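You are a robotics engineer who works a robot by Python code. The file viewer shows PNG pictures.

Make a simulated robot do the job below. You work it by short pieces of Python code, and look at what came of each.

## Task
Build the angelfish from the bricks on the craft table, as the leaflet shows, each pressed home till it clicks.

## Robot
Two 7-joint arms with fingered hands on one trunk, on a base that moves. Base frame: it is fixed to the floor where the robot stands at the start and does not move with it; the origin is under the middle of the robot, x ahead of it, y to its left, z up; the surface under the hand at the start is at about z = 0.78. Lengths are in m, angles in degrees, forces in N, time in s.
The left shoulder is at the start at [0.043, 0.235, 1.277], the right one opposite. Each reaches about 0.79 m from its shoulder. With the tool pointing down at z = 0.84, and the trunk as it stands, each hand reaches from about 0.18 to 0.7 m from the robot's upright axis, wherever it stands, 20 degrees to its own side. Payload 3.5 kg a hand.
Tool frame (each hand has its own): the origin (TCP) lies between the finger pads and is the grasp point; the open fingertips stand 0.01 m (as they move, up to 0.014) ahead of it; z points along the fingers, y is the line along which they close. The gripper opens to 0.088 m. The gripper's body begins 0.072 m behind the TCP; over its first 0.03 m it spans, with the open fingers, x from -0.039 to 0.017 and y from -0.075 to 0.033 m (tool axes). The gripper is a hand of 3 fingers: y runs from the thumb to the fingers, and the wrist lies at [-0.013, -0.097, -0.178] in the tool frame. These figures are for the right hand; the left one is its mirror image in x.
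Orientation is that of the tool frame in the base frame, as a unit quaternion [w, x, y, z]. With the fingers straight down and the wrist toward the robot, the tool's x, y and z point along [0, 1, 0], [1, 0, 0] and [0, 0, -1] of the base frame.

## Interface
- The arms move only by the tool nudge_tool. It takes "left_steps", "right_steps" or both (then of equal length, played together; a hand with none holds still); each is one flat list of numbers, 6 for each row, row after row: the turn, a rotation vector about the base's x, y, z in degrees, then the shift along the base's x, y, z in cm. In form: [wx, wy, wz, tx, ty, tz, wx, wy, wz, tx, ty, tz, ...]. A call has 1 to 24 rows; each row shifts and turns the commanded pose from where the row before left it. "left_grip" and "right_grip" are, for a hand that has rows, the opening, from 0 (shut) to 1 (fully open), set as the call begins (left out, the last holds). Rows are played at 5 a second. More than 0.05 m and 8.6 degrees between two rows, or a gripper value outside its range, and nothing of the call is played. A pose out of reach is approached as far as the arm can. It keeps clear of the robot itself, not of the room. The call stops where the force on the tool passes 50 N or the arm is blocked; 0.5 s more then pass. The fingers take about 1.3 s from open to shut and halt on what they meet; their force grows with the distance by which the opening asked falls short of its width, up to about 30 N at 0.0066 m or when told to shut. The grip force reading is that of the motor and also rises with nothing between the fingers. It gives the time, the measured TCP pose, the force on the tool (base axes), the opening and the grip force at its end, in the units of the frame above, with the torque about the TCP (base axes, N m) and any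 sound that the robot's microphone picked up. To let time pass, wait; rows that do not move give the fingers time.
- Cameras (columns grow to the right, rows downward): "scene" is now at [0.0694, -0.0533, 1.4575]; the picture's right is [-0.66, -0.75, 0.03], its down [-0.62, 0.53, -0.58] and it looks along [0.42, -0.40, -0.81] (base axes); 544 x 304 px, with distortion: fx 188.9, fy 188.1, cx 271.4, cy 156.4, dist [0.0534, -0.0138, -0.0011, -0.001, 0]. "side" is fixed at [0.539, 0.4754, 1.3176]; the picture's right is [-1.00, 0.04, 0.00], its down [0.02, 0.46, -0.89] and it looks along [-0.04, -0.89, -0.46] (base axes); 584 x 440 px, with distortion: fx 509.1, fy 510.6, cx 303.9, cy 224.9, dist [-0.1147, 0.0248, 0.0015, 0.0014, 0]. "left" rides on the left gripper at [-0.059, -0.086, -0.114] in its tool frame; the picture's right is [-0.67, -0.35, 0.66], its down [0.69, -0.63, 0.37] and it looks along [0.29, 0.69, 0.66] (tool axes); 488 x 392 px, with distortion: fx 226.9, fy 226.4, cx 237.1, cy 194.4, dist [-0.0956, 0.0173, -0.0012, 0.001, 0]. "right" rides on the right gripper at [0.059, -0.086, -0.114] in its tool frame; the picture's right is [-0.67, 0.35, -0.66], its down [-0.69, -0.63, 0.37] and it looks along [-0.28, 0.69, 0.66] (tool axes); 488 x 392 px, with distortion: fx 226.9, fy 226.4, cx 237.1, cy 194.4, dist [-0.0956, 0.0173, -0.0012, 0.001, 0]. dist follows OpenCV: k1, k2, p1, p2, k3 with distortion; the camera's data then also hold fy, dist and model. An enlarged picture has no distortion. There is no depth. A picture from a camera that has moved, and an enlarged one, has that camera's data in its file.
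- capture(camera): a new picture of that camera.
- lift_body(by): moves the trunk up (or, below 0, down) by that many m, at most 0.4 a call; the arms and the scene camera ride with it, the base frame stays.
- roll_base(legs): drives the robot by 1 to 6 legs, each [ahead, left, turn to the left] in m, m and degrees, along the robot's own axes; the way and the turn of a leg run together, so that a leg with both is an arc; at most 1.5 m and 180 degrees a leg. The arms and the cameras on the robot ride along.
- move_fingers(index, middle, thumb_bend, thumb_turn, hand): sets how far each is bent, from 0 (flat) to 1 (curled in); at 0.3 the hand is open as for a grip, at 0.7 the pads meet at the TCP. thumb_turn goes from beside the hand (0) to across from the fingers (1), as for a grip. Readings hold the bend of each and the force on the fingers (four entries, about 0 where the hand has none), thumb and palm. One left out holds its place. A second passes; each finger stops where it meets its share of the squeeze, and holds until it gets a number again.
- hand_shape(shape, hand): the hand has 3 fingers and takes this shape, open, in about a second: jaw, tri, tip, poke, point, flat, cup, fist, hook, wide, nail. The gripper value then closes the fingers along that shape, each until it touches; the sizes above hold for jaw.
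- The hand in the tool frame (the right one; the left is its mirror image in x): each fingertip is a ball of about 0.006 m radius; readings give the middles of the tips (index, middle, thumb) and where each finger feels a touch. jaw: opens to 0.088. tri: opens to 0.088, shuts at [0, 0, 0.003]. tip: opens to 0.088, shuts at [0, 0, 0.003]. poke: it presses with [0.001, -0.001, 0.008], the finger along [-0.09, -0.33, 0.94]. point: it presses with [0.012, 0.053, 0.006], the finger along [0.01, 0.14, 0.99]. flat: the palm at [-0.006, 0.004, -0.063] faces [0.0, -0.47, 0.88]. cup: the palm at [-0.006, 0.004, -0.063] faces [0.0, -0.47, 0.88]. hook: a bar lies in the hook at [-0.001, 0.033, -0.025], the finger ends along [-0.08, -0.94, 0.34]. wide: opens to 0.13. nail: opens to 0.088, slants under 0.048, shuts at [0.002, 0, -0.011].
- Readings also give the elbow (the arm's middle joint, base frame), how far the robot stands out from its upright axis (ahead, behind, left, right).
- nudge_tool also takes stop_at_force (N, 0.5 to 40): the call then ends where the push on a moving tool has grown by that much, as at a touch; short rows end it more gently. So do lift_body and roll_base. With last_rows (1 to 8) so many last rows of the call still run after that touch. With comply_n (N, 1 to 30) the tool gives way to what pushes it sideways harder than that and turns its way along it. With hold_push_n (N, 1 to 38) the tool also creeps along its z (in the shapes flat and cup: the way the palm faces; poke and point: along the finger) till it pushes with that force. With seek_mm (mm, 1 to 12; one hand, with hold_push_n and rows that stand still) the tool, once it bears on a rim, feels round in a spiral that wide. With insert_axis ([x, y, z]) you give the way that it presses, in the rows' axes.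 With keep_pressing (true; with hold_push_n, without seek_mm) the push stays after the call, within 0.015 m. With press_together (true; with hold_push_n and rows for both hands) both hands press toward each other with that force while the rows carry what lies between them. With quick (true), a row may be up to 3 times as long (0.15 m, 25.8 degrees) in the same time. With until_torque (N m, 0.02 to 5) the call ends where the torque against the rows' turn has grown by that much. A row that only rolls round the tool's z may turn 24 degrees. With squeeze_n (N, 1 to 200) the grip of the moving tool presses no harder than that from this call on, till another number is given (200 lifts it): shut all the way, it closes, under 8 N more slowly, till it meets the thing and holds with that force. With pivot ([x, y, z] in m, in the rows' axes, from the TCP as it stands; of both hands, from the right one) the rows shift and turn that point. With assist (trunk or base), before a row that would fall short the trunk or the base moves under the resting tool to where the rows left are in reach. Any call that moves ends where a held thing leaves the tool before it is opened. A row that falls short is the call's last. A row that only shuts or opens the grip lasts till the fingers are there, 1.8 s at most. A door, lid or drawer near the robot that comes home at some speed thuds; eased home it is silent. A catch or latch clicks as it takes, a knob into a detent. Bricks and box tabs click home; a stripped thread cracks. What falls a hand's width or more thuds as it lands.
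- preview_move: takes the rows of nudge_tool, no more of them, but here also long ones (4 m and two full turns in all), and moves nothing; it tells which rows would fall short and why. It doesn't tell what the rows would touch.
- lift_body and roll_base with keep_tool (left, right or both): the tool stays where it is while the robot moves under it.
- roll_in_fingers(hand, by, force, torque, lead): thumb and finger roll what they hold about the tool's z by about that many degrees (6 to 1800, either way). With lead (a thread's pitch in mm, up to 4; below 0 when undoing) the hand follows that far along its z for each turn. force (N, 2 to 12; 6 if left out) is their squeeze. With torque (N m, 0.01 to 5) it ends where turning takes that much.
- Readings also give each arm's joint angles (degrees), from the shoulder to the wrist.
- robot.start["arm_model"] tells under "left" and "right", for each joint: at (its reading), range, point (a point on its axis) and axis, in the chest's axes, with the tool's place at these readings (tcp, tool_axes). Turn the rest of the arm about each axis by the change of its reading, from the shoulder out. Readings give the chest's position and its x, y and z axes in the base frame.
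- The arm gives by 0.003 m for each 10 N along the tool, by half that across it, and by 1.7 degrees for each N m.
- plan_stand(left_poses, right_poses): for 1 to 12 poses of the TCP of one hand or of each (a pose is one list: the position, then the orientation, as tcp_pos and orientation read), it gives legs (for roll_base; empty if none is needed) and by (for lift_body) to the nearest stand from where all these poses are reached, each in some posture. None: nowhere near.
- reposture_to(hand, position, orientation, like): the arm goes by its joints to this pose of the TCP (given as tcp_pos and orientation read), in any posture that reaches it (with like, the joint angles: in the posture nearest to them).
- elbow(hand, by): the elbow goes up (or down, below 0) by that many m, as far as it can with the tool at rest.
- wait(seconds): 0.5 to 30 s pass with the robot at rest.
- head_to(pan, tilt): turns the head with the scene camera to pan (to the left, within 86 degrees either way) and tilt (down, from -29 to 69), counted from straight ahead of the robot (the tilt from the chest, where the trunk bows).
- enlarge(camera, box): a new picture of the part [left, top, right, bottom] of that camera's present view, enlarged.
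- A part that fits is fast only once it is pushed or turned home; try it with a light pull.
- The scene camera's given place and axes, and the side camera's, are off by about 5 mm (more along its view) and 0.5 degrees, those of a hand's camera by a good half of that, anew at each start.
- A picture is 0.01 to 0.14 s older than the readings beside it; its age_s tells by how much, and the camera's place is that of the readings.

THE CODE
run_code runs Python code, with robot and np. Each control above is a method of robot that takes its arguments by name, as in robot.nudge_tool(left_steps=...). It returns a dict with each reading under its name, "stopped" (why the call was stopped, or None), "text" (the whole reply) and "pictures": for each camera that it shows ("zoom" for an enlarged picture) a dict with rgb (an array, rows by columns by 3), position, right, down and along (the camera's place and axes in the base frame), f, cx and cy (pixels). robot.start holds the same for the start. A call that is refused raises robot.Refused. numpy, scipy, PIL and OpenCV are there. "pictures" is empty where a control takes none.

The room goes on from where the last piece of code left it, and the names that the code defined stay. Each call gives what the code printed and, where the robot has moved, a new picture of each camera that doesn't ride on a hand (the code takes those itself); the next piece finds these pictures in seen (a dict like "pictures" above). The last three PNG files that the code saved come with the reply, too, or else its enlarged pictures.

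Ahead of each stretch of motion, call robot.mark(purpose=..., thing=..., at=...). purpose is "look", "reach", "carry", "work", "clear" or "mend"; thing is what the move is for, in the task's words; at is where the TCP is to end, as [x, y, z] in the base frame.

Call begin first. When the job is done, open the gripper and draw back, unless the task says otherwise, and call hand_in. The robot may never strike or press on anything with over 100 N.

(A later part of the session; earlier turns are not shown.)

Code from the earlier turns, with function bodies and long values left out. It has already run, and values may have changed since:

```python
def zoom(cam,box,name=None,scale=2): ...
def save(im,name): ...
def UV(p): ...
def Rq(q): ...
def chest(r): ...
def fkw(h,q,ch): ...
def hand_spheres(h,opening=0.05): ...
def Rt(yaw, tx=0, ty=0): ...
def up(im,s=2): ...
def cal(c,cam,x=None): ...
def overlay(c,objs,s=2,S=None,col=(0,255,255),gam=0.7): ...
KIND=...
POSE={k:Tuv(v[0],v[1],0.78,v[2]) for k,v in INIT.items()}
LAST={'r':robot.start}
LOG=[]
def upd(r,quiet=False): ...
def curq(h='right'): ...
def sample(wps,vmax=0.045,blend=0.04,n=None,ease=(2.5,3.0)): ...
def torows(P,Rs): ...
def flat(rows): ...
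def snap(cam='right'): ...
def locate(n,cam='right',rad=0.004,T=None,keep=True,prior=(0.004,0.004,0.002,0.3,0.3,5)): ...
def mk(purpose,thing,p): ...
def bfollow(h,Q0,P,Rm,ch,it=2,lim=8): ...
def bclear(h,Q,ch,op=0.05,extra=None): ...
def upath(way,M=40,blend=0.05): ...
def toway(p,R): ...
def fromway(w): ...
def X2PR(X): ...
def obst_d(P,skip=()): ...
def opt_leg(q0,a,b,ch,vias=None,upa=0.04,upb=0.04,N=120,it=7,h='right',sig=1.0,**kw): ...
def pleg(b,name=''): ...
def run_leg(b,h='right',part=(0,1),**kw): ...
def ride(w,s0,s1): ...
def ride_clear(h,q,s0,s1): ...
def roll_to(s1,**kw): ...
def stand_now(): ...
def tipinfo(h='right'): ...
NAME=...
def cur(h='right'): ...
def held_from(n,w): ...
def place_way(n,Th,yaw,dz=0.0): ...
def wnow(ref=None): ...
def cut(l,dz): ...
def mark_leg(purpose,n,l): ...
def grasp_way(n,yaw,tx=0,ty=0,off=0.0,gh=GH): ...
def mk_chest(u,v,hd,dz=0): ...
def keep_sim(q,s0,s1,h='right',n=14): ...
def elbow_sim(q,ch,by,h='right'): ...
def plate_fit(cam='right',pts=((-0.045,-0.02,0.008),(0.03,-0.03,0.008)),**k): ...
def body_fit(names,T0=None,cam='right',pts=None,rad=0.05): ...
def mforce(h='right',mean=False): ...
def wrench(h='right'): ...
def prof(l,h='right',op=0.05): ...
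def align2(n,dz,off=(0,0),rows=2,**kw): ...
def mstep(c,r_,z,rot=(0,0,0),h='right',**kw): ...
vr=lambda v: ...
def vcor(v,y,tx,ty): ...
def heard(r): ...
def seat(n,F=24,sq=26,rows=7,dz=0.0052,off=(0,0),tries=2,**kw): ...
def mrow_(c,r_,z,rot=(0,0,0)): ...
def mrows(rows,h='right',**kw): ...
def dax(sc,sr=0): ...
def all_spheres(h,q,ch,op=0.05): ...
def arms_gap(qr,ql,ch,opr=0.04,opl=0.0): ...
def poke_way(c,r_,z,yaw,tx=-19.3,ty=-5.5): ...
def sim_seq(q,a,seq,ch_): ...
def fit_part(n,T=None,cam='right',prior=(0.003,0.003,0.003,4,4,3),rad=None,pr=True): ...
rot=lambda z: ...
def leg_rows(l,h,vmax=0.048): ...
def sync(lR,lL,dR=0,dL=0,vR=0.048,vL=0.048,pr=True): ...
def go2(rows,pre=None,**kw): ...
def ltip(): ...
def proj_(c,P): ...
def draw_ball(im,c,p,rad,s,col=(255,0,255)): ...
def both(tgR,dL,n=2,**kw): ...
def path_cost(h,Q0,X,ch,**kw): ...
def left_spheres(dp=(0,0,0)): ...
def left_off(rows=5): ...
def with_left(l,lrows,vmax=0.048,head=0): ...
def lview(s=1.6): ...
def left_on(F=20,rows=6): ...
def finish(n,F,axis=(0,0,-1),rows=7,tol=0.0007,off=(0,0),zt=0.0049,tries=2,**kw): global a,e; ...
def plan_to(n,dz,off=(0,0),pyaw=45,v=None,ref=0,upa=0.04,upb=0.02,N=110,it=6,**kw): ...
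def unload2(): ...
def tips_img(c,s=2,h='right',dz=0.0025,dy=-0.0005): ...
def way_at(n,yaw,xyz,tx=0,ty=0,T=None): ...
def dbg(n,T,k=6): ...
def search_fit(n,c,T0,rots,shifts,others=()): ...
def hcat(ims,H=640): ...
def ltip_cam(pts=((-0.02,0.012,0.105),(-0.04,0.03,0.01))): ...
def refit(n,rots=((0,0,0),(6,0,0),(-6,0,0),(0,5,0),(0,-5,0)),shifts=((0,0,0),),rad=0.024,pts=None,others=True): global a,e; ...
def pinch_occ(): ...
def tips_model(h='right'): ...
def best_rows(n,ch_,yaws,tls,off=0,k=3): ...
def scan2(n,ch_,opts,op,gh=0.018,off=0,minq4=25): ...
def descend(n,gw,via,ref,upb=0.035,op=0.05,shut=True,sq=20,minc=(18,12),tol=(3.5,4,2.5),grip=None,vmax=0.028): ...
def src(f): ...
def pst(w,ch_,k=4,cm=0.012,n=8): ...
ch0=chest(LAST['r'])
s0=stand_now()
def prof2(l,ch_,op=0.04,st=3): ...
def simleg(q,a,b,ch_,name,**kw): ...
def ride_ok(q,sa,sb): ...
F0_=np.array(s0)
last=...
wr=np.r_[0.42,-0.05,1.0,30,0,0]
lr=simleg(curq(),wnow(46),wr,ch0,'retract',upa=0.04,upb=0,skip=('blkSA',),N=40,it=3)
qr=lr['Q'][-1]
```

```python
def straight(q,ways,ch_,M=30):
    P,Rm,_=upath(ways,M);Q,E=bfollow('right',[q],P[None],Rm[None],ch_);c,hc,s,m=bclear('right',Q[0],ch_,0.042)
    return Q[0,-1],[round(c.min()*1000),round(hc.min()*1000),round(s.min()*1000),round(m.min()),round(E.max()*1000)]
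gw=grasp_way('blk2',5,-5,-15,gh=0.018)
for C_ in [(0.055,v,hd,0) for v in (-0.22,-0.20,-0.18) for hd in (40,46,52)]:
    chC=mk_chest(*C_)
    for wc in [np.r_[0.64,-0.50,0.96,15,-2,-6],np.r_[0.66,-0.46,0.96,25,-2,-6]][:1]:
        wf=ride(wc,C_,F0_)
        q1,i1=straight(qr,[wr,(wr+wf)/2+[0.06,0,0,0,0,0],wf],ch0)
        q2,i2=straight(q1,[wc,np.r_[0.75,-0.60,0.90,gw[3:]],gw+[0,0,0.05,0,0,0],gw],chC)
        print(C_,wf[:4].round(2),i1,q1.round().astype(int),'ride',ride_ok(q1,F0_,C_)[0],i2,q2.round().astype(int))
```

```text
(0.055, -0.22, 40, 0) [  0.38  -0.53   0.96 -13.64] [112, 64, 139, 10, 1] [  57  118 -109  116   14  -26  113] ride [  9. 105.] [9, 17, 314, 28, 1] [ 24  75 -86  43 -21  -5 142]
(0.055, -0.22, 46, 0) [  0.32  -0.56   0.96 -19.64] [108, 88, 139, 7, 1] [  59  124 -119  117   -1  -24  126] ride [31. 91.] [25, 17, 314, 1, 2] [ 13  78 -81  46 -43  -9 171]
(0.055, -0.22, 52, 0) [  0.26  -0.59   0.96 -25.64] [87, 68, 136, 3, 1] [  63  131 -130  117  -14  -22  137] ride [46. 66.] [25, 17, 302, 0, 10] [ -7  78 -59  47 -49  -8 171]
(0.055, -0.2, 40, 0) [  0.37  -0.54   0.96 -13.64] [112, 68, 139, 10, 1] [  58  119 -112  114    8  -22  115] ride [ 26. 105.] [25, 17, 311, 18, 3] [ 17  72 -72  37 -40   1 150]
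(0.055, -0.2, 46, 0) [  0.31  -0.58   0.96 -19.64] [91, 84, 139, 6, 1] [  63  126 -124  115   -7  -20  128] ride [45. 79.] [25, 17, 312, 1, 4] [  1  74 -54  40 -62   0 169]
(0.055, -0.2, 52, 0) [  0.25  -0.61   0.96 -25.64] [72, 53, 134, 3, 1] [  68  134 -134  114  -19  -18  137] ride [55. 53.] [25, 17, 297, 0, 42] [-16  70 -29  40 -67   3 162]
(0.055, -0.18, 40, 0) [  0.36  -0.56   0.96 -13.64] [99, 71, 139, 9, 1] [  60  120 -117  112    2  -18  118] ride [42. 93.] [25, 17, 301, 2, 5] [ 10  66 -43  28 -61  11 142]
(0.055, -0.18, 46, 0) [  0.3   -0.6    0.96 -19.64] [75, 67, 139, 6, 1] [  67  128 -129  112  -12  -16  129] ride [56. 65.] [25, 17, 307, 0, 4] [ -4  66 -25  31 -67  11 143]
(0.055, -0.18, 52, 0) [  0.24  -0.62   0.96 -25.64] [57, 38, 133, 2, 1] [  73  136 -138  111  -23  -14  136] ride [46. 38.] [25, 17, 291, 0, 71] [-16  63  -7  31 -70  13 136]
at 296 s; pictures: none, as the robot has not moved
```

```python
gw=grasp_way('blk2',5,-5,-15,gh=0.018);gsb=grasp_way('blkSB',-75.4,5,0,gh=0.0165);ggr=grasp_way('grB',-100,7,0,gh=0.018)
for by in (0,-0.15):
  qq=elbow_sim(qr,ch0,by) if by else qr
  for C_ in [(0.058,v,hd,dz) for v,hd,dz in [(-0.12,25,-0.15),(-0.14,30,-0.12),(-0.16,35,-0.10),(-0.18,40,-0.06),(-0.10,20,-0.19),(-0.15,25,-0.12)]]:
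    chC=mk_chest(*C_);out=[]
    for wc,g_ in [(np.r_[0.68,-0.52,0.95,10,-2,-6],gw),(np.r_[0.58,-0.55,0.95,-50,0,0],gsb)]:
        wf=ride(wc,C_[:3]+(0,),F0_)
        q1,i1=straight(qq,[wr,(wr+wf)/2+[0.04,0,0,0,0,0],wf],ch0)
        # ride with trunk high, then the trunk sinks with the tool kept
        q1b,wk=keep_sim(q1,C_[:3]+(0,),C_)
        q2,i2=straight(q1b,[wc,np.r_[(g_[:2]*0.75+wc[:2]*0.25),0.90,g_[3:]],g_+[0,0,0.05,0,0,0],g_],chC)
        print(by,C_,wf[:4].round(2),i1,'ride',ride_ok(q1,F0_,C_[:3]+(0,))[0],wk,i2,q2.round().astype(int))
```

```text
0 (0.058, -0.12, 25, -0.15) [ 0.51 -0.54  0.95 -3.64] [107, 15, 139, 13, 1] ride [65. 95.] [ 47.  96. 316.  21.] [25, 17, 316, 21, 0] [ 56  93 -96  57 143  -9 -28]
0 (0.058, -0.12, 25, -0.15) [  0.41  -0.54   0.95 -63.64] [114, 66, 139, 9, 0] ride [47. 76.] [ 42.  76. 295.  11.] [57, 22, 295, 11, 0] [ 61 110 -99  95  84 -58 135]
0 (0.058, -0.14, 30, -0.12) [ 0.47 -0.56  0.95 -8.64] [93, 36, 139, 12, 1] ride [56. 93.] [ 46.  96. 313.  20.] [25, 17, 312, 20, 1] [ 38  92 -84  56 132  -6 -19]
0 (0.058, -0.14, 30, -0.12) [  0.37  -0.56   0.95 -68.64] [112, 84, 139, 7, 0] ride [44. 76.] [ 40.  76. 294.  11.] [52, 22, 294, 11, 0] [  55  108 -104   94   81  -53  141]
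0 (0.058, -0.16, 35, -0.1) [  0.43  -0.58   0.95 -13.64] [81, 56, 139, 10, 1] ride [53. 78.] [ 49.  96. 307.  19.] [25, 17, 307, 18, 1] [ 30  93 -84  58  62   0  54]
0 (0.058, -0.16, 35, -0.1) [  0.32  -0.57   0.95 -73.64] [112, 79, 136, 4, 1] ride [43. 75.] [ 40.  76. 291.  10.] [51, 22, 291, 10, 0] [  51  107 -108   95   77  -48  147]
0 (0.058, -0.18, 40, -0.06) [  0.39  -0.6    0.95 -18.64] [72, 66, 139, 8, 1] ride [53. 65.] [ 51.  96. 312.  22.] [25, 17, 312, 17, 1] [ 16  87 -74  54 -37  -3 155]
0 (0.058, -0.18, 40, -0.06) [  0.28  -0.57   0.95 -78.64] [112, 70, 131, 1, 1] ride [46. 65.] [ 43.  76. 300.  14.] [46, 22, 300, 14, 0] [  46  101 -114   92   73  -42  156]
0 (0.058, -0.1, 20, -0.19) [ 0.55 -0.51  0.95  1.36] [125, 2, 139, 13, 2] ride [81. 95.] [ 54.  95. 318.  22.] [25, 17, 318, 22, 0] [  74   96 -106   59  140  -15  -25]
0 (0.058, -0.1, 20, -0.19) [  0.45  -0.52   0.95 -58.64] [119, 46, 139, 11, 0] ride [53. 76.] [ 47.  76. 294.  10.] [66, 22, 294, 10, 0] [ 67 113 -94  96  89 -64 128]
0 (0.058, -0.15, 25, -0.12) [ 0.52 -0.51  0.95 -3.64] [124, 10, 139, 13, 0] ride [36. 95.] [ 21.  96. 322.  28.] [21, 17, 320, 28, 0] [  58   87 -102   56  109   -6    7]
0 (0.058, -0.15, 25, -0.12) [  0.42  -0.51   0.95 -63.64] [116, 63, 139, 10, 0] ride [21. 76.] [ 15.  76. 311.  19.] [19, 22, 311, 19, 0] [  60  102 -101   94   82  -61  143]
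-0.15 (0.058, -0.12, 25, -0.15) [ 0.51 -0.54  0.95 -3.64] [103, 15, 139, 13, 1] ride [36. 95.] [ 36.  96. 303.  17.] [25, 17, 303, 17, 0] [ 20  87 -37  56  98 -25   1]
-0.15 (0.058, -0.12, 25, -0.15) [  0.41  -0.54   0.95 -63.64] [102, 66, 139, 10, 1] ride [33. 76.] [ 38.  76. 254.   1.] [64, 22, 254, 1, 0] [  0 109 -37  93  87 -60 134]
-0.15 (0.058, -0.14, 30, -0.12) [ 0.47 -0.56  0.95 -8.64] [93, 36, 139, 13, 1] ride [36. 93.] [ 39.  96. 289.  10.] [24, 14, 288, 0, 138] [-66 135 -12  63  99  20  40]
-0.15 (0.058, -0.14, 30, -0.12) [  0.37  -0.56   0.95 -68.64] [102, 84, 139, 8, 1] ride [49. 76.] [ 55.  76. 255.   1.] [55, 22, 255, 1, 0] [-13 105 -30  92  83 -59 140]
-0.15 (0.058, -0.16, 35, -0.1) [  0.43  -0.58   0.95 -13.64] [81, 56, 139, 11, 1] ride [50. 78.] [ 55.  96. 302.  16.] [42, 38, 302, 0, 82] [-66 119   2  79 -34 -13 172]
-0.15 (0.058, -0.16, 35, -0.1) [  0.32  -0.57   0.95 -73.64] [102, 79, 136, 5, 1] ride [69. 75.] [ 75.  76. 260.   2.] [51, 22, 259, 1, 0] [-24 103 -25  93  80 -56 145]
-0.15 (0.058, -0.18, 40, -0.06) [  0.39  -0.6    0.95 -18.64] [72, 66, 139, 9, 1] ride [68. 65.] [ 70.  96. 308.  14.] [25, 17, 308, 14, 2] [  9  86 -61  54  39  -3  73]
-0.15 (0.058, -0.18, 40, -0.06) [  0.28  -0.57   0.95 -78.64] [102, 70, 131, 3, 1] ride [88. 65.] [ 92.  76. 288.   4.] [43, 22, 287, 4, 0] [-20  97 -35  90  75 -56 150]
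-0.15 (0.058, -0.1, 20, -0.19) [ 0.55 -0.51  0.95  1.36] [111, 2, 139, 14, 0] ride [46. 95.] [ 42.  95. 299.  15.] [25, 17, 298, 15, 1] [ 25  88 -28  57  98 -34  -1]
-0.15 (0.058, -0.1, 20, -0.19) [  0.45  -0.52   0.95 -58.64] [101, 46, 139, 12, 0] ride [30. 76.] [ 31.  76. 255.   0.] [68, 22, 261, 0, 0] [ 15 114 -44  95  92 -61 128]
-0.15 (0.058, -0.15, 25, -0.12) [ 0.52 -0.51  0.95 -3.64] [104, 10, 139, 14, 0] ride [ 7. 95.] [  7.  96. 307.  21.] [25, 17, 307, 21, 0] [ 21  79 -32  55  80 -29  13]
-0.15 (0.058, -0.15, 25, -0.12) [  0.42  -0.51   0.95 -63.64] [102, 63, 139, 11, 0] ride [ 1. 76.] [  4.  76. 273.   7.] [11, 22, 272, 6, 0] [ -4  93 -22  92  80 -79 139]
at 296 s; pictures: none, as the robot has not moved
```

```python
C1=(0.055,-0.20,40,0);chC=mk_chest(*C1)
wc2=np.r_[0.56,-0.53,0.96,-55,0,0];wf=ride(wc2,C1,F0_);print(wf)
q1,i1=straight(qr,[wr,(wr+wf)/2+[0.06,0,0,0,0,0],wf],ch0);print(i1,q1.round(),ride_ok(q1,F0_,C1))
q2,i2=straight(q1,[wc2,np.r_[gsb[:2],0.90,gsb[3:]],gsb],chC);print(i2,q2.round())
wo=np.r_[0.50,-0.50,1.0,-70,0,0]
q3,i3=straight(q2,[gsb,np.r_[gsb[:2],0.90,gsb[3:]],wo],chC);print(i3,q3.round())
pwf=place_way('blkSB',held_from('blkSB',gsb),-134,0.007);print(pwf)
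for v in (0.15,0.25,0.35,0.45,0.55):
    for hd in (-20,-5,10,25):
        L_=(0.02,v,hd,0);chL=mk_chest(*L_);w=ride(wo,C1,L_)
        q4,i4=straight(q3,[w,np.r_[pwf[:2],1.0,pwf[3:]],pwf],chL)
        if i4[4]<30: print(L_,w[:4].round(2),i4,q4.round().astype(int))
```

```text
[  0.2876  -0.5314   0.96   -83.6444   0.       0.    ]
[112, 103, 134, 4, 1] [  56.  119. -108.  129.   62.  -73.  164.] (array([28., 63.]), 169)
[28, 22, 291, 8, 0] [  42.   88. -115.   82.   73.  -41.  161.]
[-26, 22, 243, 0, 43] [ 121.  147. -147.  139.   84. -126.  172.]
[   0.3794    0.171     0.9431 -133.9866    4.9703    0.0284]
at 296 s; pictures: none, as the robot has not moved
```

```python
wo=np.r_[0.56,-0.53,0.99,-50,0,0]
q3,i3=straight(q2,[gsb,np.r_[gsb[:2],0.90,gsb[3:]],wo],chC);print(i3,q3.round())
for v in (0.25,0.35,0.45,0.55,0.65):
    for hd in (-30,-15,0,15):
        L_=(0.03,v,hd,0);chL=mk_chest(*L_);w=ride(wo,C1,L_)
        q4,i4=straight(q3,[w,np.r_[pwf[:2],1.0,pwf[3:]],pwf],chL)
        print(L_,w[:4].round(2),i4,q4.round().astype(int))
for L_ in [(0.03,0.35,0,0),(0.03,0.2,10,0),(0.03,0.1,25,0)]:
    print(L_,pst(pwf,mk_chest(*L_),k=2,n=30))
```

```text
[19, 22, 290, 11, 0] [  58.  126. -105.  132.   62.  -72.  155.]
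(0.03, 0.25, -30, 0) [  -0.11   -0.34    0.99 -120.  ] [155, 97, -11, 0, 360] [ 122  -11 -142   73  164  -73  172]
(0.03, 0.25, -15, 0) [   0.05   -0.35    0.99 -105.  ] [159, 102, 46, 0, 221] [ 123   -1 -147   90  164  -59  172]
(0.03, 0.25, 0, 0) [  0.2   -0.33   0.99 -90.  ] [171, 112, 57, 0, 158] [ 122    8 -147  104  164  -46  172]
(0.03, 0.25, 15, 0) [  0.35  -0.26   0.99 -75.  ] [114, 61, 74, 0, 189] [ 123   17 -147  114  164  -41  172]
(0.03, 0.35, -30, 0) [  -0.11   -0.24    0.99 -120.  ] [174, 115, 55, 0, 149] [ 121   -6 -146   78  164  -69  172]
(0.03, 0.35, -15, 0) [   0.05   -0.25    0.99 -105.  ] [192, 140, 83, 0, 133] [ 123    6 -147   92  164  -60  172]
(0.03, 0.35, 0, 0) [  0.2   -0.23   0.99 -90.  ] [161, 102, 87, 0, 160] [ 124   15 -147  105  164  -50  172]
(0.03, 0.35, 15, 0) [  0.35  -0.16   0.99 -75.  ] [105, 53, 71, 0, 215] [ 127   19 -147  124  164  -34  172]
(0.03, 0.45, -30, 0) [  -0.11   -0.14    0.99 -120.  ] [192, 136, 116, 0, 164] [ 117    1 -147   75  164  -72  172]
(0.03, 0.45, -15, 0) [   0.05   -0.15    0.99 -105.  ] [217, 159, 139, 0, 107] [ 120   13 -147   88  164  -65  172]
(0.03, 0.45, 0, 0) [  0.2   -0.13   0.99 -90.  ] [156, 96, 173, 0, 156] [ 118   27 -147   98  161  -59  172]
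(0.03, 0.45, 15, 0) [  0.35  -0.06   0.99 -75.  ] [139, 92, 256, 0, 130] [-56 147   3 110 142 -54 172]
(0.03, 0.55, -30, 0) [  -0.11   -0.04    0.99 -120.  ] [194, 138, 145, 0, 144] [ 110   12 -147   70  156  -76  172]
(0.03, 0.55, -15, 0) [   0.05   -0.05    0.99 -105.  ] [172, 121, 190, 0, 73] [ 108   30 -147   81  149  -71  172]
(0.03, 0.55, 0, 0) [  0.2   -0.03   0.99 -90.  ] [133, 88, 241, 0, 103] [ 103   52 -147   86  140  -69  172]
(0.03, 0.55, 15, 0) [  0.35   0.04   0.99 -75.  ] [157, 101, 257, 0, 84] [-59 147   0 107 137 -52 172]
(0.03, 0.65, -30, 0) [  -0.11    0.06    0.99 -120.  ] [196, 139, 182, 0, 133] [ 101   24 -140   60  144  -83  168]
(0.03, 0.65, -15, 0) [   0.05    0.05    0.99 -105.  ] [188, 132, 224, 0, 139] [ 104   44 -147   80  138  -73  172]
(0.03, 0.65, 0, 0) [  0.2    0.07   0.99 -90.  ] [156, 101, 272, 0, 96] [ 100   67 -147   87  128  -72  172]
(0.03, 0.65, 15, 0) [  0.35   0.14   0.99 -75.  ] [196, 139, 261, 0, 38] [-62 147  -4 104 133 -49 172]
(0.03, 0.35, 0, 0) [([61, 42, -71, 104, 144, -148, -90], 196), ([67, 44, -78, 104, -143, 136, -21], 196), ([73, 45, -86, 104, -132, 125, -15], 196), ([79, 45, -94, 104, 135, -116, -112], 196), ([85, 44, -101, 104, -114, 108, -6], 196), ([91, 42, -109, 104, 135, -99, -123], 196), ([97, 40, -116, 104, -98, 91, -2], 196), ([103, 36, -124, 104, -88, 82, -2], 196), ([109, 31, -133, 104, -78, 74, -3], 196)]
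(0.03, 0.2, 10, 0) [([61, 27, -67, 95, 151, -154, -70], 172), ([67, 29, -74, 95, -141, 138, -8], 175), ([73, 30, -82, 95, -128, 127, 0], 178), ([79, 31, -89, 96, 141, -117, -98], 182), ([85, 31, -97, 96, -107, 108, 7], 188), ([91, 29, -104, 95, 143, -99, -110], 194), ([97, 27, -112, 95, -88, 91, 9], 196), ([103, 24, -119, 95, -78, 83, 8], 196), ([115, 15, -135, 95, -53, 69, 0], 196)]
(0.03, 0.1, 25, 0) [([61, 27, -65, 92, 146, -143, -69], 127), ([67, 30, -73, 92, 143, -130, -78], 133), ([73, 31, -81, 92, -119, 119, 13], 146), ([79, 32, -89, 92, 143, -110, -92], 164), ([85, 32, -97, 92, 144, -102, -99], 175), ([91, 30, -105, 92, -89, 94, 19], 184), ([97, 28, -113, 92, 151, -86, -112], 193), ([103, 25, -121, 92, -68, 79, 16], 196), ([115, 14, -138, 91, -40, 67, 3], 196)]
at 296 s; pictures: none, as the robot has not moved
```

```python
wr0=np.r_[0.42,0.04,1.0,36,0,0]
lr0=simleg(curq(),wnow(46),wr0,ch0,'retract',upa=0.04,upb=0,skip=('blkSA',),N=40,it=3)
print(UV(Rt(0,-25,0)@[-0.013,-0.097,-0.178]),UV(Rt(0,25,0)@[-0.013,-0.097,-0.178]))
for X_ in [(0.055,-0.19,50,0),(0.056,-0.195,60,0)]:
    chX=mk_chest(*X_);w1=ride(wr0,F0_,X_);print('====',X_,w1.round(2))
    for sg in (-1,1):
        v=[[0.42,-0.05,1.0,55,15*sg,0],[0.49,-0.36,1.0,30,32*sg,-5],[0.66,-0.55,0.96,12,8*sg,-10]]
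        la=simleg(lr0['Q'][-1],w1,gw,chX,'there %d'%sg,vias=v,upa=0,upb=0.05,skip=('blk2',),N=90,it=6,op=0.042)
        if la['cost']<5: prof2(la,chX,st=5)
```

```text
retract cost 0.20 arm/hand/self/joint/err/viol/len [203 113 145  23   0   0  18] qend [ 84  47 -92 121  61 -72 103]
[-0.1631 -0.013   0.1203] [-0.0127 -0.013   0.2023]
==== (0.055, -0.19, 50, 0) [ 0.36  0.1   1.   74.64  0.    0.  ]
there -1 cost 3.68 arm/hand/self/joint/err/viol/len [ 25   8  32   0   4   0 102] qend [ -9  71 -39  36 -10   4 108]
0 [ 0.36  0.1   1.   74.64  0.    0.  ] [ 84  47 -92 121  61 -72 103] 171 188 151 23
5 [ 0.38  0.04  0.96 71.18 -6.22 -0.36] [ 71  55 -95 132  39 -78 115] 125 144 101 12
10 [  0.4   -0.06   0.92  64.5  -13.8   -1.1 ] [  53   67 -100  140   11  -84  126] 92 100 48 4
15 [  0.43  -0.17   0.91  52.68 -20.93  -2.62] [  36   81 -107  144  -15  -93  143] 124 61 49 0
20 [  0.48  -0.3    0.92  33.28 -24.42  -5.65] [  23   93 -110  144  -16 -110  167] 129 25 113 0
25 [  0.53  -0.39   0.93  10.12 -21.61 -10.06] [ -22  100  -57  141    5 -107  172] 88 32 176 0
30 [  0.59  -0.47   0.92 -11.28 -14.62 -14.83] [-32 107 -37 129  31 -88 168] 77 33 253 4
35 [  0.68  -0.55   0.89 -15.56  -7.67 -17.1 ] [-30 106 -38 102  32 -53 144] 75 42 332 28
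40 [  0.75  -0.61   0.86  -0.72  -5.43 -15.66] [-25  92 -39  70   8 -18 123] 57 40 337 41
45 [  0.77  -0.63   0.8    5.04  -5.   -15.  ] [ -9  71 -39  36 -10   4 108] 25 17 316 34
there 1 cost 3.46 arm/hand/self/joint/err/viol/len [ 25   7 151  12  14   0  97] qend [-11  69 -31  36 -48   5 139]
0 [ 0.36  0.1   1.   74.64  0.    0.  ] [ 84  47 -92 121  61 -72 103] 171 188 151 23
5 [ 0.41  0.05  1.01 71.17  7.3  -1.31] [ 87  59 -94 124  73 -69  94] 198 139 168 20
10 [ 0.47 -0.03  1.03 63.62 15.35 -2.51] [ 89  75 -96 128  85 -69  84] 174 90 174 16
15 [ 0.52 -0.13  1.04 50.61 22.26 -3.34] [  88   94 -100  132   95  -71   77] 154 44 193 12
20 [ 0.56 -0.26  1.03 32.09 26.11 -4.05] [  84  115 -104  131   98  -69   71] 117 7 239 13
25 [ 0.6  -0.37  1.    9.91 25.31 -5.8 ] [  79  126 -112  121   96  -59   66] 78 24 314 21
30 [ 0.67 -0.47  0.95 -9.89 18.83 -9.12] [  75  120 -124  102   88  -42   72] 93 45 321 23
35 [  0.73  -0.55   0.9  -13.95   7.89 -12.64] [  64  104 -135   81   68  -17   90] 106 47 330 12
40 [  0.76  -0.61   0.86  -0.71  -1.84 -14.5 ] [  2  94 -76  63 -12  -8 149] 52 24 338 23
45 [  0.77  -0.63   0.8    5.04  -5.   -15.  ] [-11  69 -31  36 -48   5 139] 25 17 313 33
==== (0.056, -0.195, 60, 0) [ 0.3   0.14  1.   84.64  0.    0.  ]
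there -1 cost 4.97 arm/hand/self/joint/err/viol/len [ 25   5  39   0  20   0 109] qend [-23  72 -46  36  68  13  45]
0 [ 0.3   0.14  1.   84.64  0.    0.  ] [ 84  47 -92 121  61 -72 103] 173 247 151 23
5 [ 0.34  0.1   0.98 70.61 -3.84  2.15] [ 77  53 -93 130  53 -84 124] 148 197 116 14
10 [ 0.38  0.04  0.97 52.57 -9.28  4.12] [  66   59  -95  139   46 -104  148] 114 139 75 5
15 [  0.43  -0.05   0.94  31.45 -16.67   4.48] [  42   64  -88  144   42 -134  172] 52 78 43 0
20 [  0.47  -0.18   0.93  12.68 -24.58   0.31] [ -33   42  -26  144  -13 -107  119] 105 25 56 0
25 [  0.51  -0.33   0.93   0.6  -26.88  -7.15] [-57   5   6 144 -26 -65  84] 105 10 84 0
30 [  0.58  -0.45   0.94  -9.84 -19.35 -12.68] [-57  16  31 135   8 -74  81] 68 57 146 9
35 [  0.67  -0.54   0.92  -9.55 -10.07 -14.86] [-57  36  39 108  30 -61  70] 36 61 221 9
40 [  0.74  -0.61   0.87   0.14  -6.1  -15.08] [-52  54  27  73  44 -28  45] 48 50 273 14
45 [  0.77  -0.63   0.8    5.04  -5.   -15.  ] [-23  72 -46  36  68  13  45] 25 17 314 34
there 1 cost 4.61 arm/hand/self/joint/err/viol/len [ 24 -21 146   6   5   0 103] qend [   4   74 -121   36  110   33   44]
0 [ 0.3   0.14  1.   84.64  0.    0.  ] [ 84  47 -92 121  61 -72 103] 173 247 151 23
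5 [ 0.36  0.09  1.   82.66  4.69  1.46] [ 82  62 -93 128  63 -65  96] 181 182 150 16
10 [ 0.43  0.01  0.99 78.66 10.71  2.97] [ 79  80 -97 133  67 -56  83] 155 114 148 11
15 [ 0.48 -0.1   0.97 71.15 17.21  3.78] [  74  101 -103  137   71  -48   69] 106 52 167 7
20 [ 0.51 -0.23  0.96 60.07 21.74  2.64] [  65  120 -111  138   66  -36   57] 76 8 201 6
25 [ 0.55 -0.36  0.95 50.48 21.2  -0.91] [  52  132 -119  129   67  -13   34] 63 -15 278 15
30 [ 0.62 -0.48  0.94 43.67 15.35 -5.8 ] [  20  125 -109  107   63   24   26] 124 84 312 22
35 [  0.7   -0.56   0.91  30.62   6.28 -10.67] [  17  109 -121   81   76   43   25] 44 62 331 26
40 [  0.75  -0.61   0.86  14.56  -1.08 -13.6 ] [  11   92 -122   62   99   43   31] 24 35 338 25
45 [  0.77  -0.63   0.8    5.04  -5.   -15.  ] [   4   74 -121   36  110   33   44] 25 17 319 26
at 296 s; pictures: none, as the robot has not moved
```

```python
C1=(0.056,-0.195,40,0);chC=mk_chest(*C1)
wc=np.r_[0.64,-0.49,0.97,15,-2,-6];wf=ride(wc,C1,F0_);print(wf)
l1=opt_leg(curq(),wnow(46),wf,ch0,upa=0.04,upb=0,skip=('blkSA',),op=0.05,N=110,it=6,endm=0.01);pleg(l1);prof2(l1,ch0,st=5)
print('ride',ride_ok(l1['Q'][-1],F0_,C1),ride_clear('left',curq('left'),F0_,C1))
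l2=simleg(l1['Q'][-1],wc,gw,chC,'in',upa=0,upb=0.05,skip=('blk2',),op=0.042,vias=[[0.73,-0.585,0.92]]);prof2(l2,chC,st=5)
if l1['info'][0]>60 and l1['info'][1]>35 and l1['info'][4]<3 and l1['info'][5]<1.5:
    mk('clear',NAME['blkSA'],fromway(wf)[0])
    r=run_leg(l1,grip=0.6,pre=unload2(),vmax=0.048);print(heard(r))
    print('ride',ride_ok(curq(),stand_now(),C1))
```

```text
[  0.3737  -0.5385   0.97   -13.6444  -2.      -6.    ]
 cost 0.75 arm/hand/self/joint/err/viol/len [112  73 127  15   1   0  73] qend [  49  120 -103  116   11  -22  114]
0 [ 0.39  0.17  0.92 46.02 -0.46 -0.42] [ 78  20 -94  96  53 -65  97] 203 146 145 43
5 [ 0.39  0.13  0.94 48.94 -0.99 -0.13] [ 80  30 -94 107  53 -64  95] 211 133 145 37
10 [ 0.39  0.05  0.95 52.51 -1.66  0.1 ] [ 78  45 -96 119  47 -58  89] 208 120 132 25
15 [ 0.4  -0.03  0.95 51.85 -1.71 -0.49] [ 75  61 -99 126  41 -49  83] 196 106 128 18
20 [ 0.42 -0.13  0.94 44.58 -1.29 -1.89] [  70   76 -100  128   34  -42   81] 185 83 145 16
25 [ 0.42 -0.23  0.94 33.6  -1.49 -3.13] [ 62  91 -99 129  26 -37  85] 138 76 175 15
30 [ 0.41 -0.32  0.94 21.2  -2.03 -4.01] [ 55 104 -98 129  16 -31  94] 116 86 217 15
35 [ 0.4  -0.41  0.95  8.28 -2.28 -4.77] [  51  113 -100  126    8  -27  106] 112 121 263 18
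40 [ 0.38 -0.48  0.96 -3.78 -2.22 -5.45] [  50  118 -102  121    7  -24  113] 114 160 307 23
45 [  0.37  -0.54   0.97 -13.64  -2.    -6.  ] [  49  120 -103  116   11  -22  114] 116 118 319 27
ride (array([33., 99.]), 178) [350. 424.]
in cost 1.14 arm/hand/self/joint/err/viol/len [ 25  17 310  27   1   0  27] qend [ 16  72 -69  36 -24   2 132]
0 [ 0.64 -0.49  0.97 15.   -2.   -6.  ] [  49  120 -102  116   12  -22  114] 33 99 319 27
5 [ 0.65 -0.5   0.95 11.99 -2.   -7.38] [  49  117 -103  112   14  -25  116] 38 87 323 30
10 [ 0.67 -0.51  0.94  8.7  -2.08 -9.01] [  48  112 -104  107   16  -28  118] 45 78 327 35
15 [  0.69  -0.52   0.91   5.71  -2.28 -10.68] [  47  107 -104  101   17  -29  120] 53 65 330 40
20 [  0.71  -0.54   0.89   3.6   -2.64 -12.18] [  45  102 -105   92   16  -27  123] 63 49 332 42
25 [  0.73  -0.56   0.87   2.74  -3.16 -13.34] [  42   96 -104   82   11  -23  127] 71 51 332 43
30 [  0.75  -0.59   0.85   3.09  -3.79 -14.11] [  36   91 -101   71    3  -18  132] 68 46 331 40
35 [  0.76  -0.61   0.83   4.07  -4.42 -14.59] [ 27  86 -92  59  -8 -11 136] 46 32 329 36
40 [  0.77  -0.63   0.82   4.86  -4.89 -14.92] [ 20  79 -79  46 -18  -3 136] 29 22 322 36
45 [  0.77  -0.63   0.8    5.04  -5.   -15.  ] [ 16  72 -69  36 -24   2 132] 25 17 310 34
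t 301.2 stopped None | uvz [ 0.3743 -0.539   0.9674] yaw -13.7 z-axis [ 0.009 -0.107 -0.994] read [ 0.3734 -0.5367  0.967 ] F [ 0.4 -0.4 -0.6] w 0.0539 gf 0.0
   q [50.1, 120.3, -103.7, 116.8, 11.0, -23.4, 115.0] elbow [ 0.111 -0.513  1.376]
   rows 21 err mm [ 0.6 -0.4 -2.6] deg [ 0.17 -0.02 -0.01]
[]
ride (array([33., 97.]), 177)
at 301 s; pictures: scene, side
```

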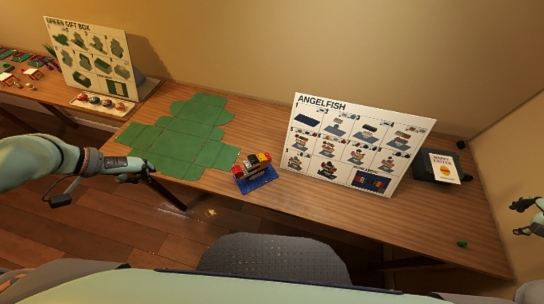

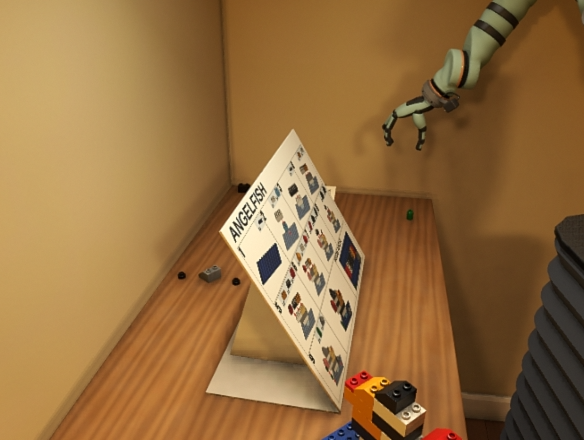

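```python
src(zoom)
ims=[robot.enlarge(camera='scene',box=b)['pictures']['zoom']['rgb'] for b in ([284,140,364,185],[326,146,416,197])]
save(np.vstack([up(i,2) for i in ims]),'a')
z1=robot.enlarge(camera='side',box=[170,250,250,300])['pictures']['zoom']['rgb'];save(up(z1,2),'b')
```

```text
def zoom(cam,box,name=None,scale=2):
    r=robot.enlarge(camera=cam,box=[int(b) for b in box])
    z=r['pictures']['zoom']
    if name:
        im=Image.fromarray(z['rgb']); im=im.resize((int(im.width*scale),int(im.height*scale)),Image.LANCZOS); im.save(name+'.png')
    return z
at 301 s; pictures: a.png, b.png
```

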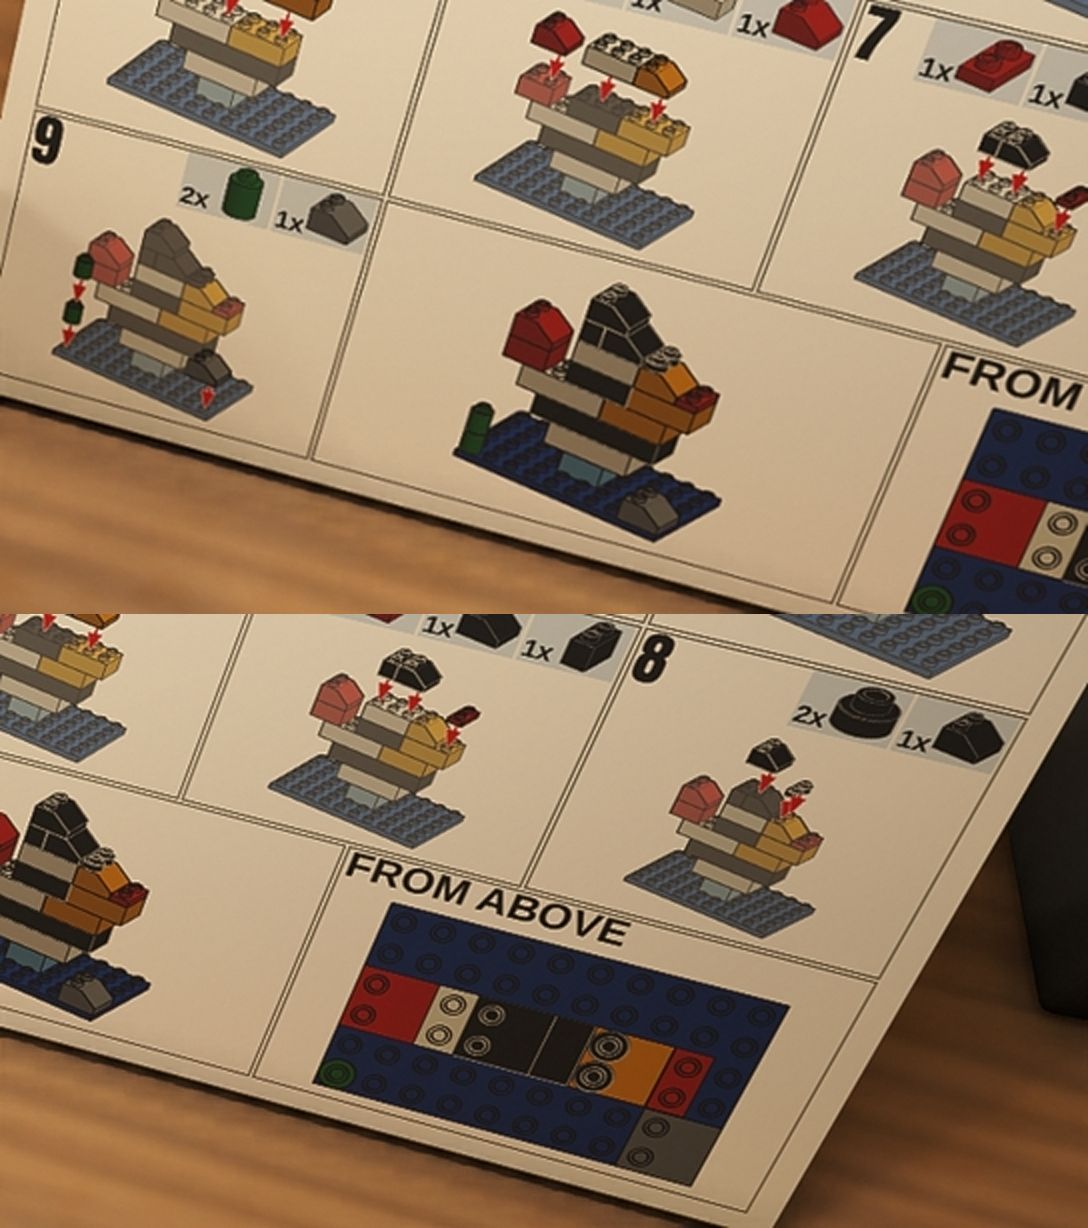

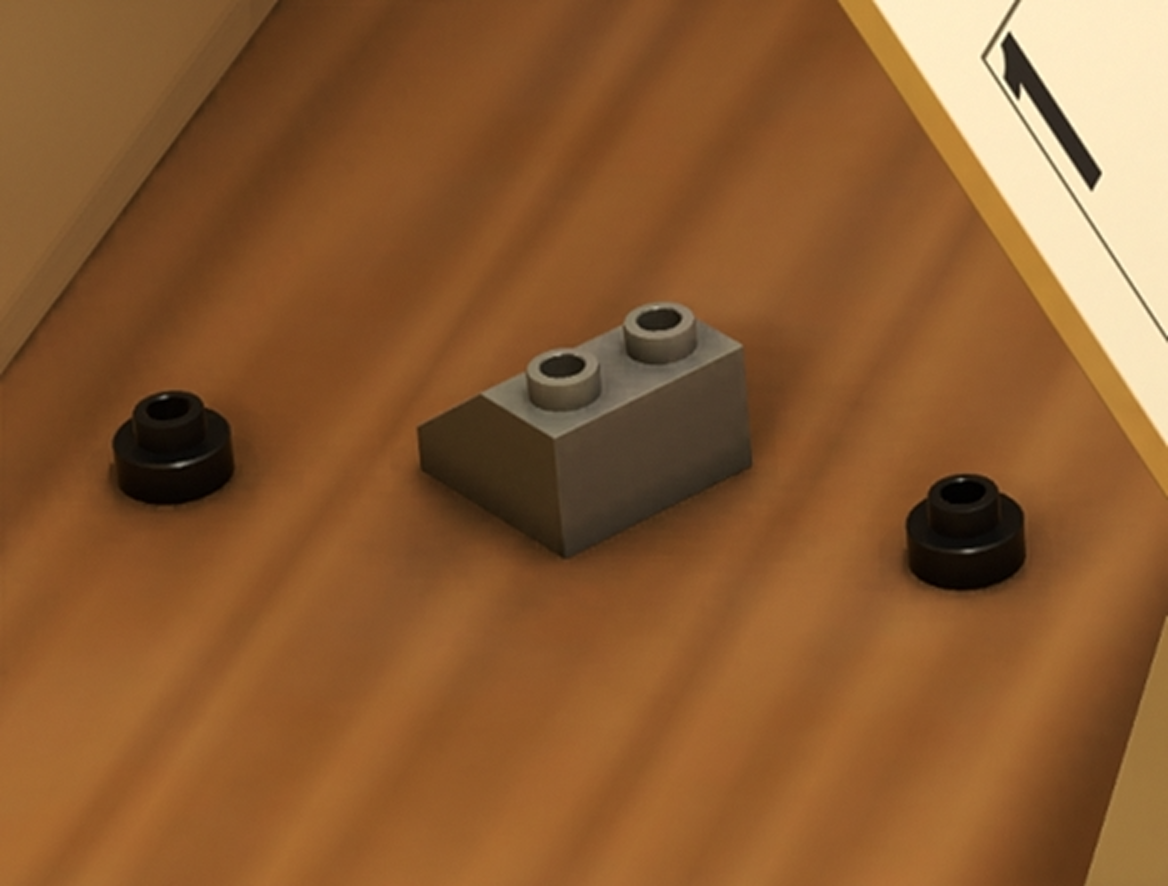

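```python
mk('reach',NAME['blk2'],fromway(wc)[0])
r=upd(robot.hand_shape(shape='tip',hand='right'));tipinfo()
r=roll_to(C1)
print(bclear('right',curq()[None],chest(LAST['r'])))
c=snap('right');save(overlay(cal(c,'right'),[(KIND[n],POSE[n]) for n in ('blk2','blkSB','grB')],2),'a')
```

```text
t 302.1 tips [[0.0008, 0.0495, 0.0026], [-0.0076, -0.0029, -0.0373], [-0.0008, -0.0491, 0.001]] ff [0.1, 0.0, 0.0, 0.0, 0.0, 0.0] w 0.075 gf 0.0
leg [-0.0367, -0.1984, 28.65] stand [ 0.0504 -0.184  37.9711  0.0009]
t 306.0 stopped stopped in leg 1: the robot was blocked (trunk on something outside, right, 0.77 m up); the commanded pose is now the measured one | uvz [ 0.6185 -0.4963  0.9679] yaw 12.6 z-axis [ 0.057 -0.092 -0.994] read [ 0.623  -0.4955  0.9652] F [-0.6 -0.5 -1.1] w 0.082 gf 0.0
   q [50.2, 120.2, -103.9, 116.7, 10.6, -23.3, 115.4] elbow [ 0.374 -0.588  1.375]
   >> the trunk leant on something, up to 29 N | stops so far: 1 | stopped in leg 1: the robot was blocked (trunk on something outside, right, 0.77 m up); the commanded pose is now the measured one
(array([0.0318]), array([0.1094]), array([0.3195]), array([26.8]))
at 306 s; pictures: scene, side, a.png
```

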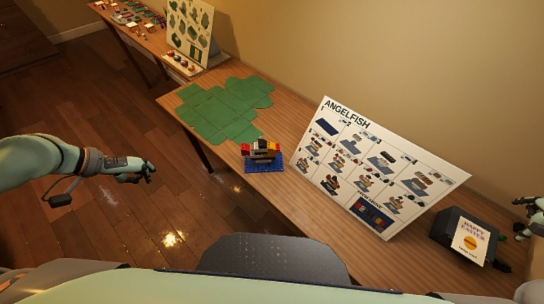

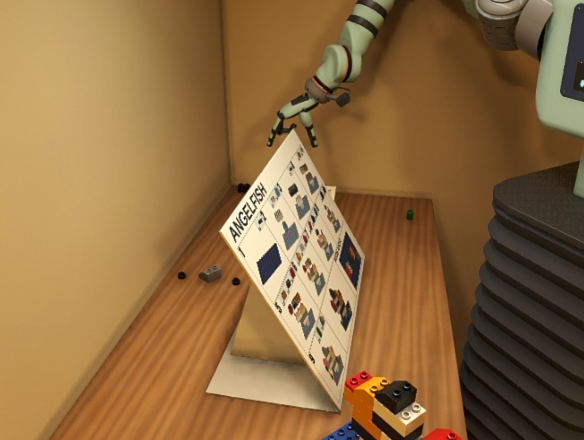

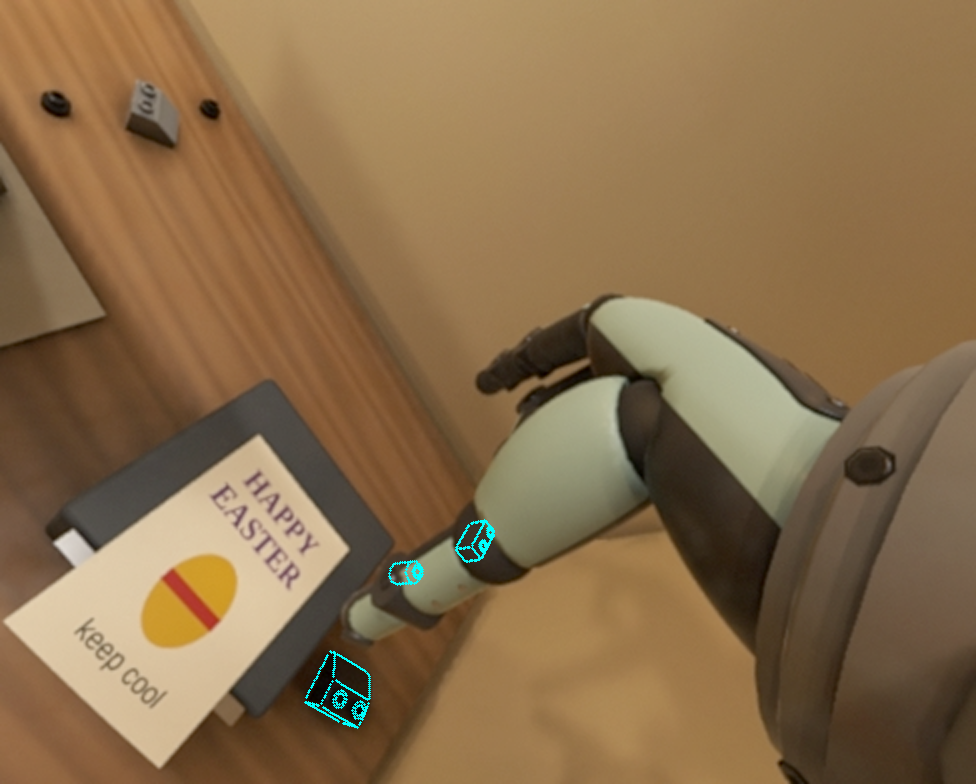

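```python
chN=chest(LAST['r']);print(stand_now(),LAST['r']['stands out'])
z1=robot.enlarge(camera='side',box=[400,230,560,400])['pictures']['zoom']['rgb'];save(up(z1,2),'b')
l2=opt_leg(curq(),wnow(15),gw,chN,upa=0,upb=0.05,skip=('blk2',),op=0.042,vias=[[0.73,-0.585,0.92]],N=120,it=7,endm=0.01);pleg(l2);prof2(l2,chN,st=4)
def prev(l,part=(0,1),h='right'):
    X=l['X'];i0,i1=[int(round(t*(len(X)-1))) for t in part];P,Rm=X2PR(X[i0:i1+1]);P,Rs=sample([cur(h)]+list(zip(P[1:],Rm[1:])),0.04,0);rows=torows(P,Rs)
    if len(rows)>24: P,Rs=sample([cur(h)]+list(zip(*[x[1:] for x in X2PR(X[i0:i1+1])])),0.04,0,n=24);rows=torows(P,Rs)
    print(robot.preview_move(**{h+'_steps':flat(rows)})['text'])
prev(l2)
```

```text
[ 0.0504 -0.184  37.9711  0.0009] [0.316, 0.26, 0.603, 0.626]
 cost 1.25 arm/hand/self/joint/err/viol/len [ 25  17 292  19   2   0  27] qend [ 22  65 -72  21 -13  11 114]
0 [ 0.62 -0.5   0.97 12.56 -2.06 -5.87] [  50  120 -104  117   11  -24  115] 32 111 319 27
4 [ 0.63 -0.5   0.96  9.93 -2.07 -6.72] [  50  117 -104  114   13  -26  117] 35 99 322 30
8 [ 0.64 -0.51  0.94  6.9  -2.1  -7.75] [  50  114 -105  110   15  -28  119] 40 88 326 33
12 [ 0.66 -0.52  0.92  3.73 -2.18 -8.93] [  49  109 -106  105   17  -30  121] 47 72 328 38
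16 [  0.67  -0.53   0.91   0.78  -2.32 -10.17] [  49  105 -106   99   19  -31  122] 55 54 330 41
20 [  0.69  -0.54   0.89  -1.55  -2.54 -11.41] [  48  100 -107   92   21  -30  123] 65 41 331 40
24 [  0.71  -0.56   0.87  -2.79  -2.86 -12.54] [  46   95 -107   83   21  -27  123] 75 35 330 40
28 [  0.73  -0.58   0.85  -2.58  -3.3  -13.48] [  44   90 -107   74   18  -22  124] 83 51 329 40
32 [  0.75  -0.59   0.84  -0.76  -3.84 -14.16] [  39   86 -104   64   11  -15  126] 68 45 326 43
36 [  0.76  -0.61   0.83   2.08  -4.42 -14.6 ] [ 31  81 -94  52   1  -7 127] 47 32 323 45
40 [  0.77  -0.63   0.82   4.39  -4.87 -14.91] [ 24  75 -81  38  -9   2 123] 30 22 314 36
44 [  0.77  -0.63   0.8    5.04  -5.   -15.  ] [ 22  67 -74  25 -12   9 115] 25 19 297 23
every row is in reach
right fingertips at the last pose, as now bent (base frame): [[0.687, -0.773, 0.797], [0.632, -0.764, 0.834], [0.589, -0.763, 0.789]]
at 311 s; pictures: scene, side, b.png
```

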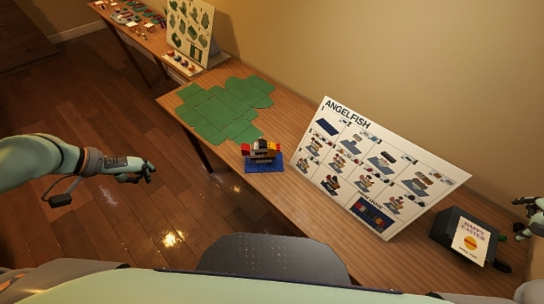

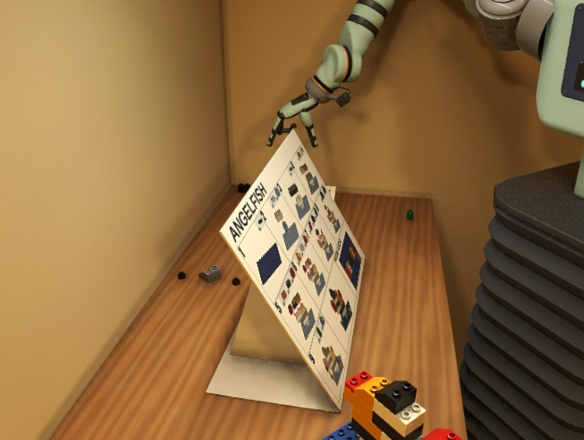

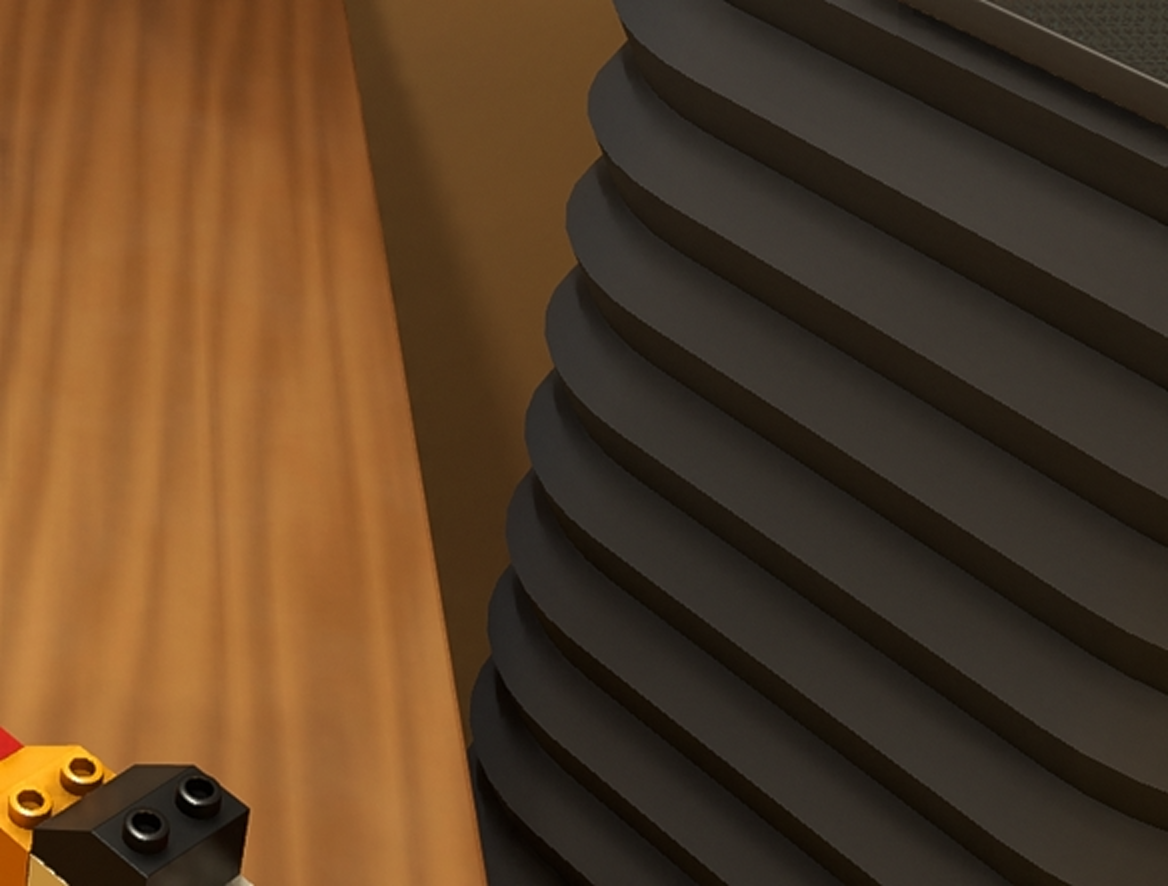

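```python
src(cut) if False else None
X=l2['X'];k=np.where(X[:,2]>gw[2]+0.036)[0][-1];pt=k/(len(X)-1);print(pt,X[k])
mark_leg('reach','blk2',l2);r=run_leg(l2,part=(0,pt),grip=0.52,vmax=0.035);tipinfo()
T,c=locate('blk2',rad=0.008,prior=(0.006,0.006,0.004,0.4,0.4,6));save(overlay(c,[(KIND['blk2'],T)],1.8),'a')
c=snap('right');save(up(c['rgb'],2),'b')
```

```text
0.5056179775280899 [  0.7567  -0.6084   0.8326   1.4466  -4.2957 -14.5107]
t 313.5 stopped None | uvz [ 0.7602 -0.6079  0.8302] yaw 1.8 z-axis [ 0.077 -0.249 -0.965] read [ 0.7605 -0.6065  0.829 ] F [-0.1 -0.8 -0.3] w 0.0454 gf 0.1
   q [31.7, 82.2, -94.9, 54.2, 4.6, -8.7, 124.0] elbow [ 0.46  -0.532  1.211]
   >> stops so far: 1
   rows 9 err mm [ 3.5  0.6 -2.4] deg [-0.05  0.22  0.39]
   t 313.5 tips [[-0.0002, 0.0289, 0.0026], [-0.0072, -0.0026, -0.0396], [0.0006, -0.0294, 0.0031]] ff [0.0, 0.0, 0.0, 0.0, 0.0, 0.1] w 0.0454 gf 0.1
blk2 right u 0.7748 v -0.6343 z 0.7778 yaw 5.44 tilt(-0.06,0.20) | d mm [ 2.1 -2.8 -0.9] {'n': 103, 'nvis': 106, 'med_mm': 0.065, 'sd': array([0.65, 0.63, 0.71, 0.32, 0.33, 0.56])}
at 314 s; pictures: scene, side, a.png, b.png
```

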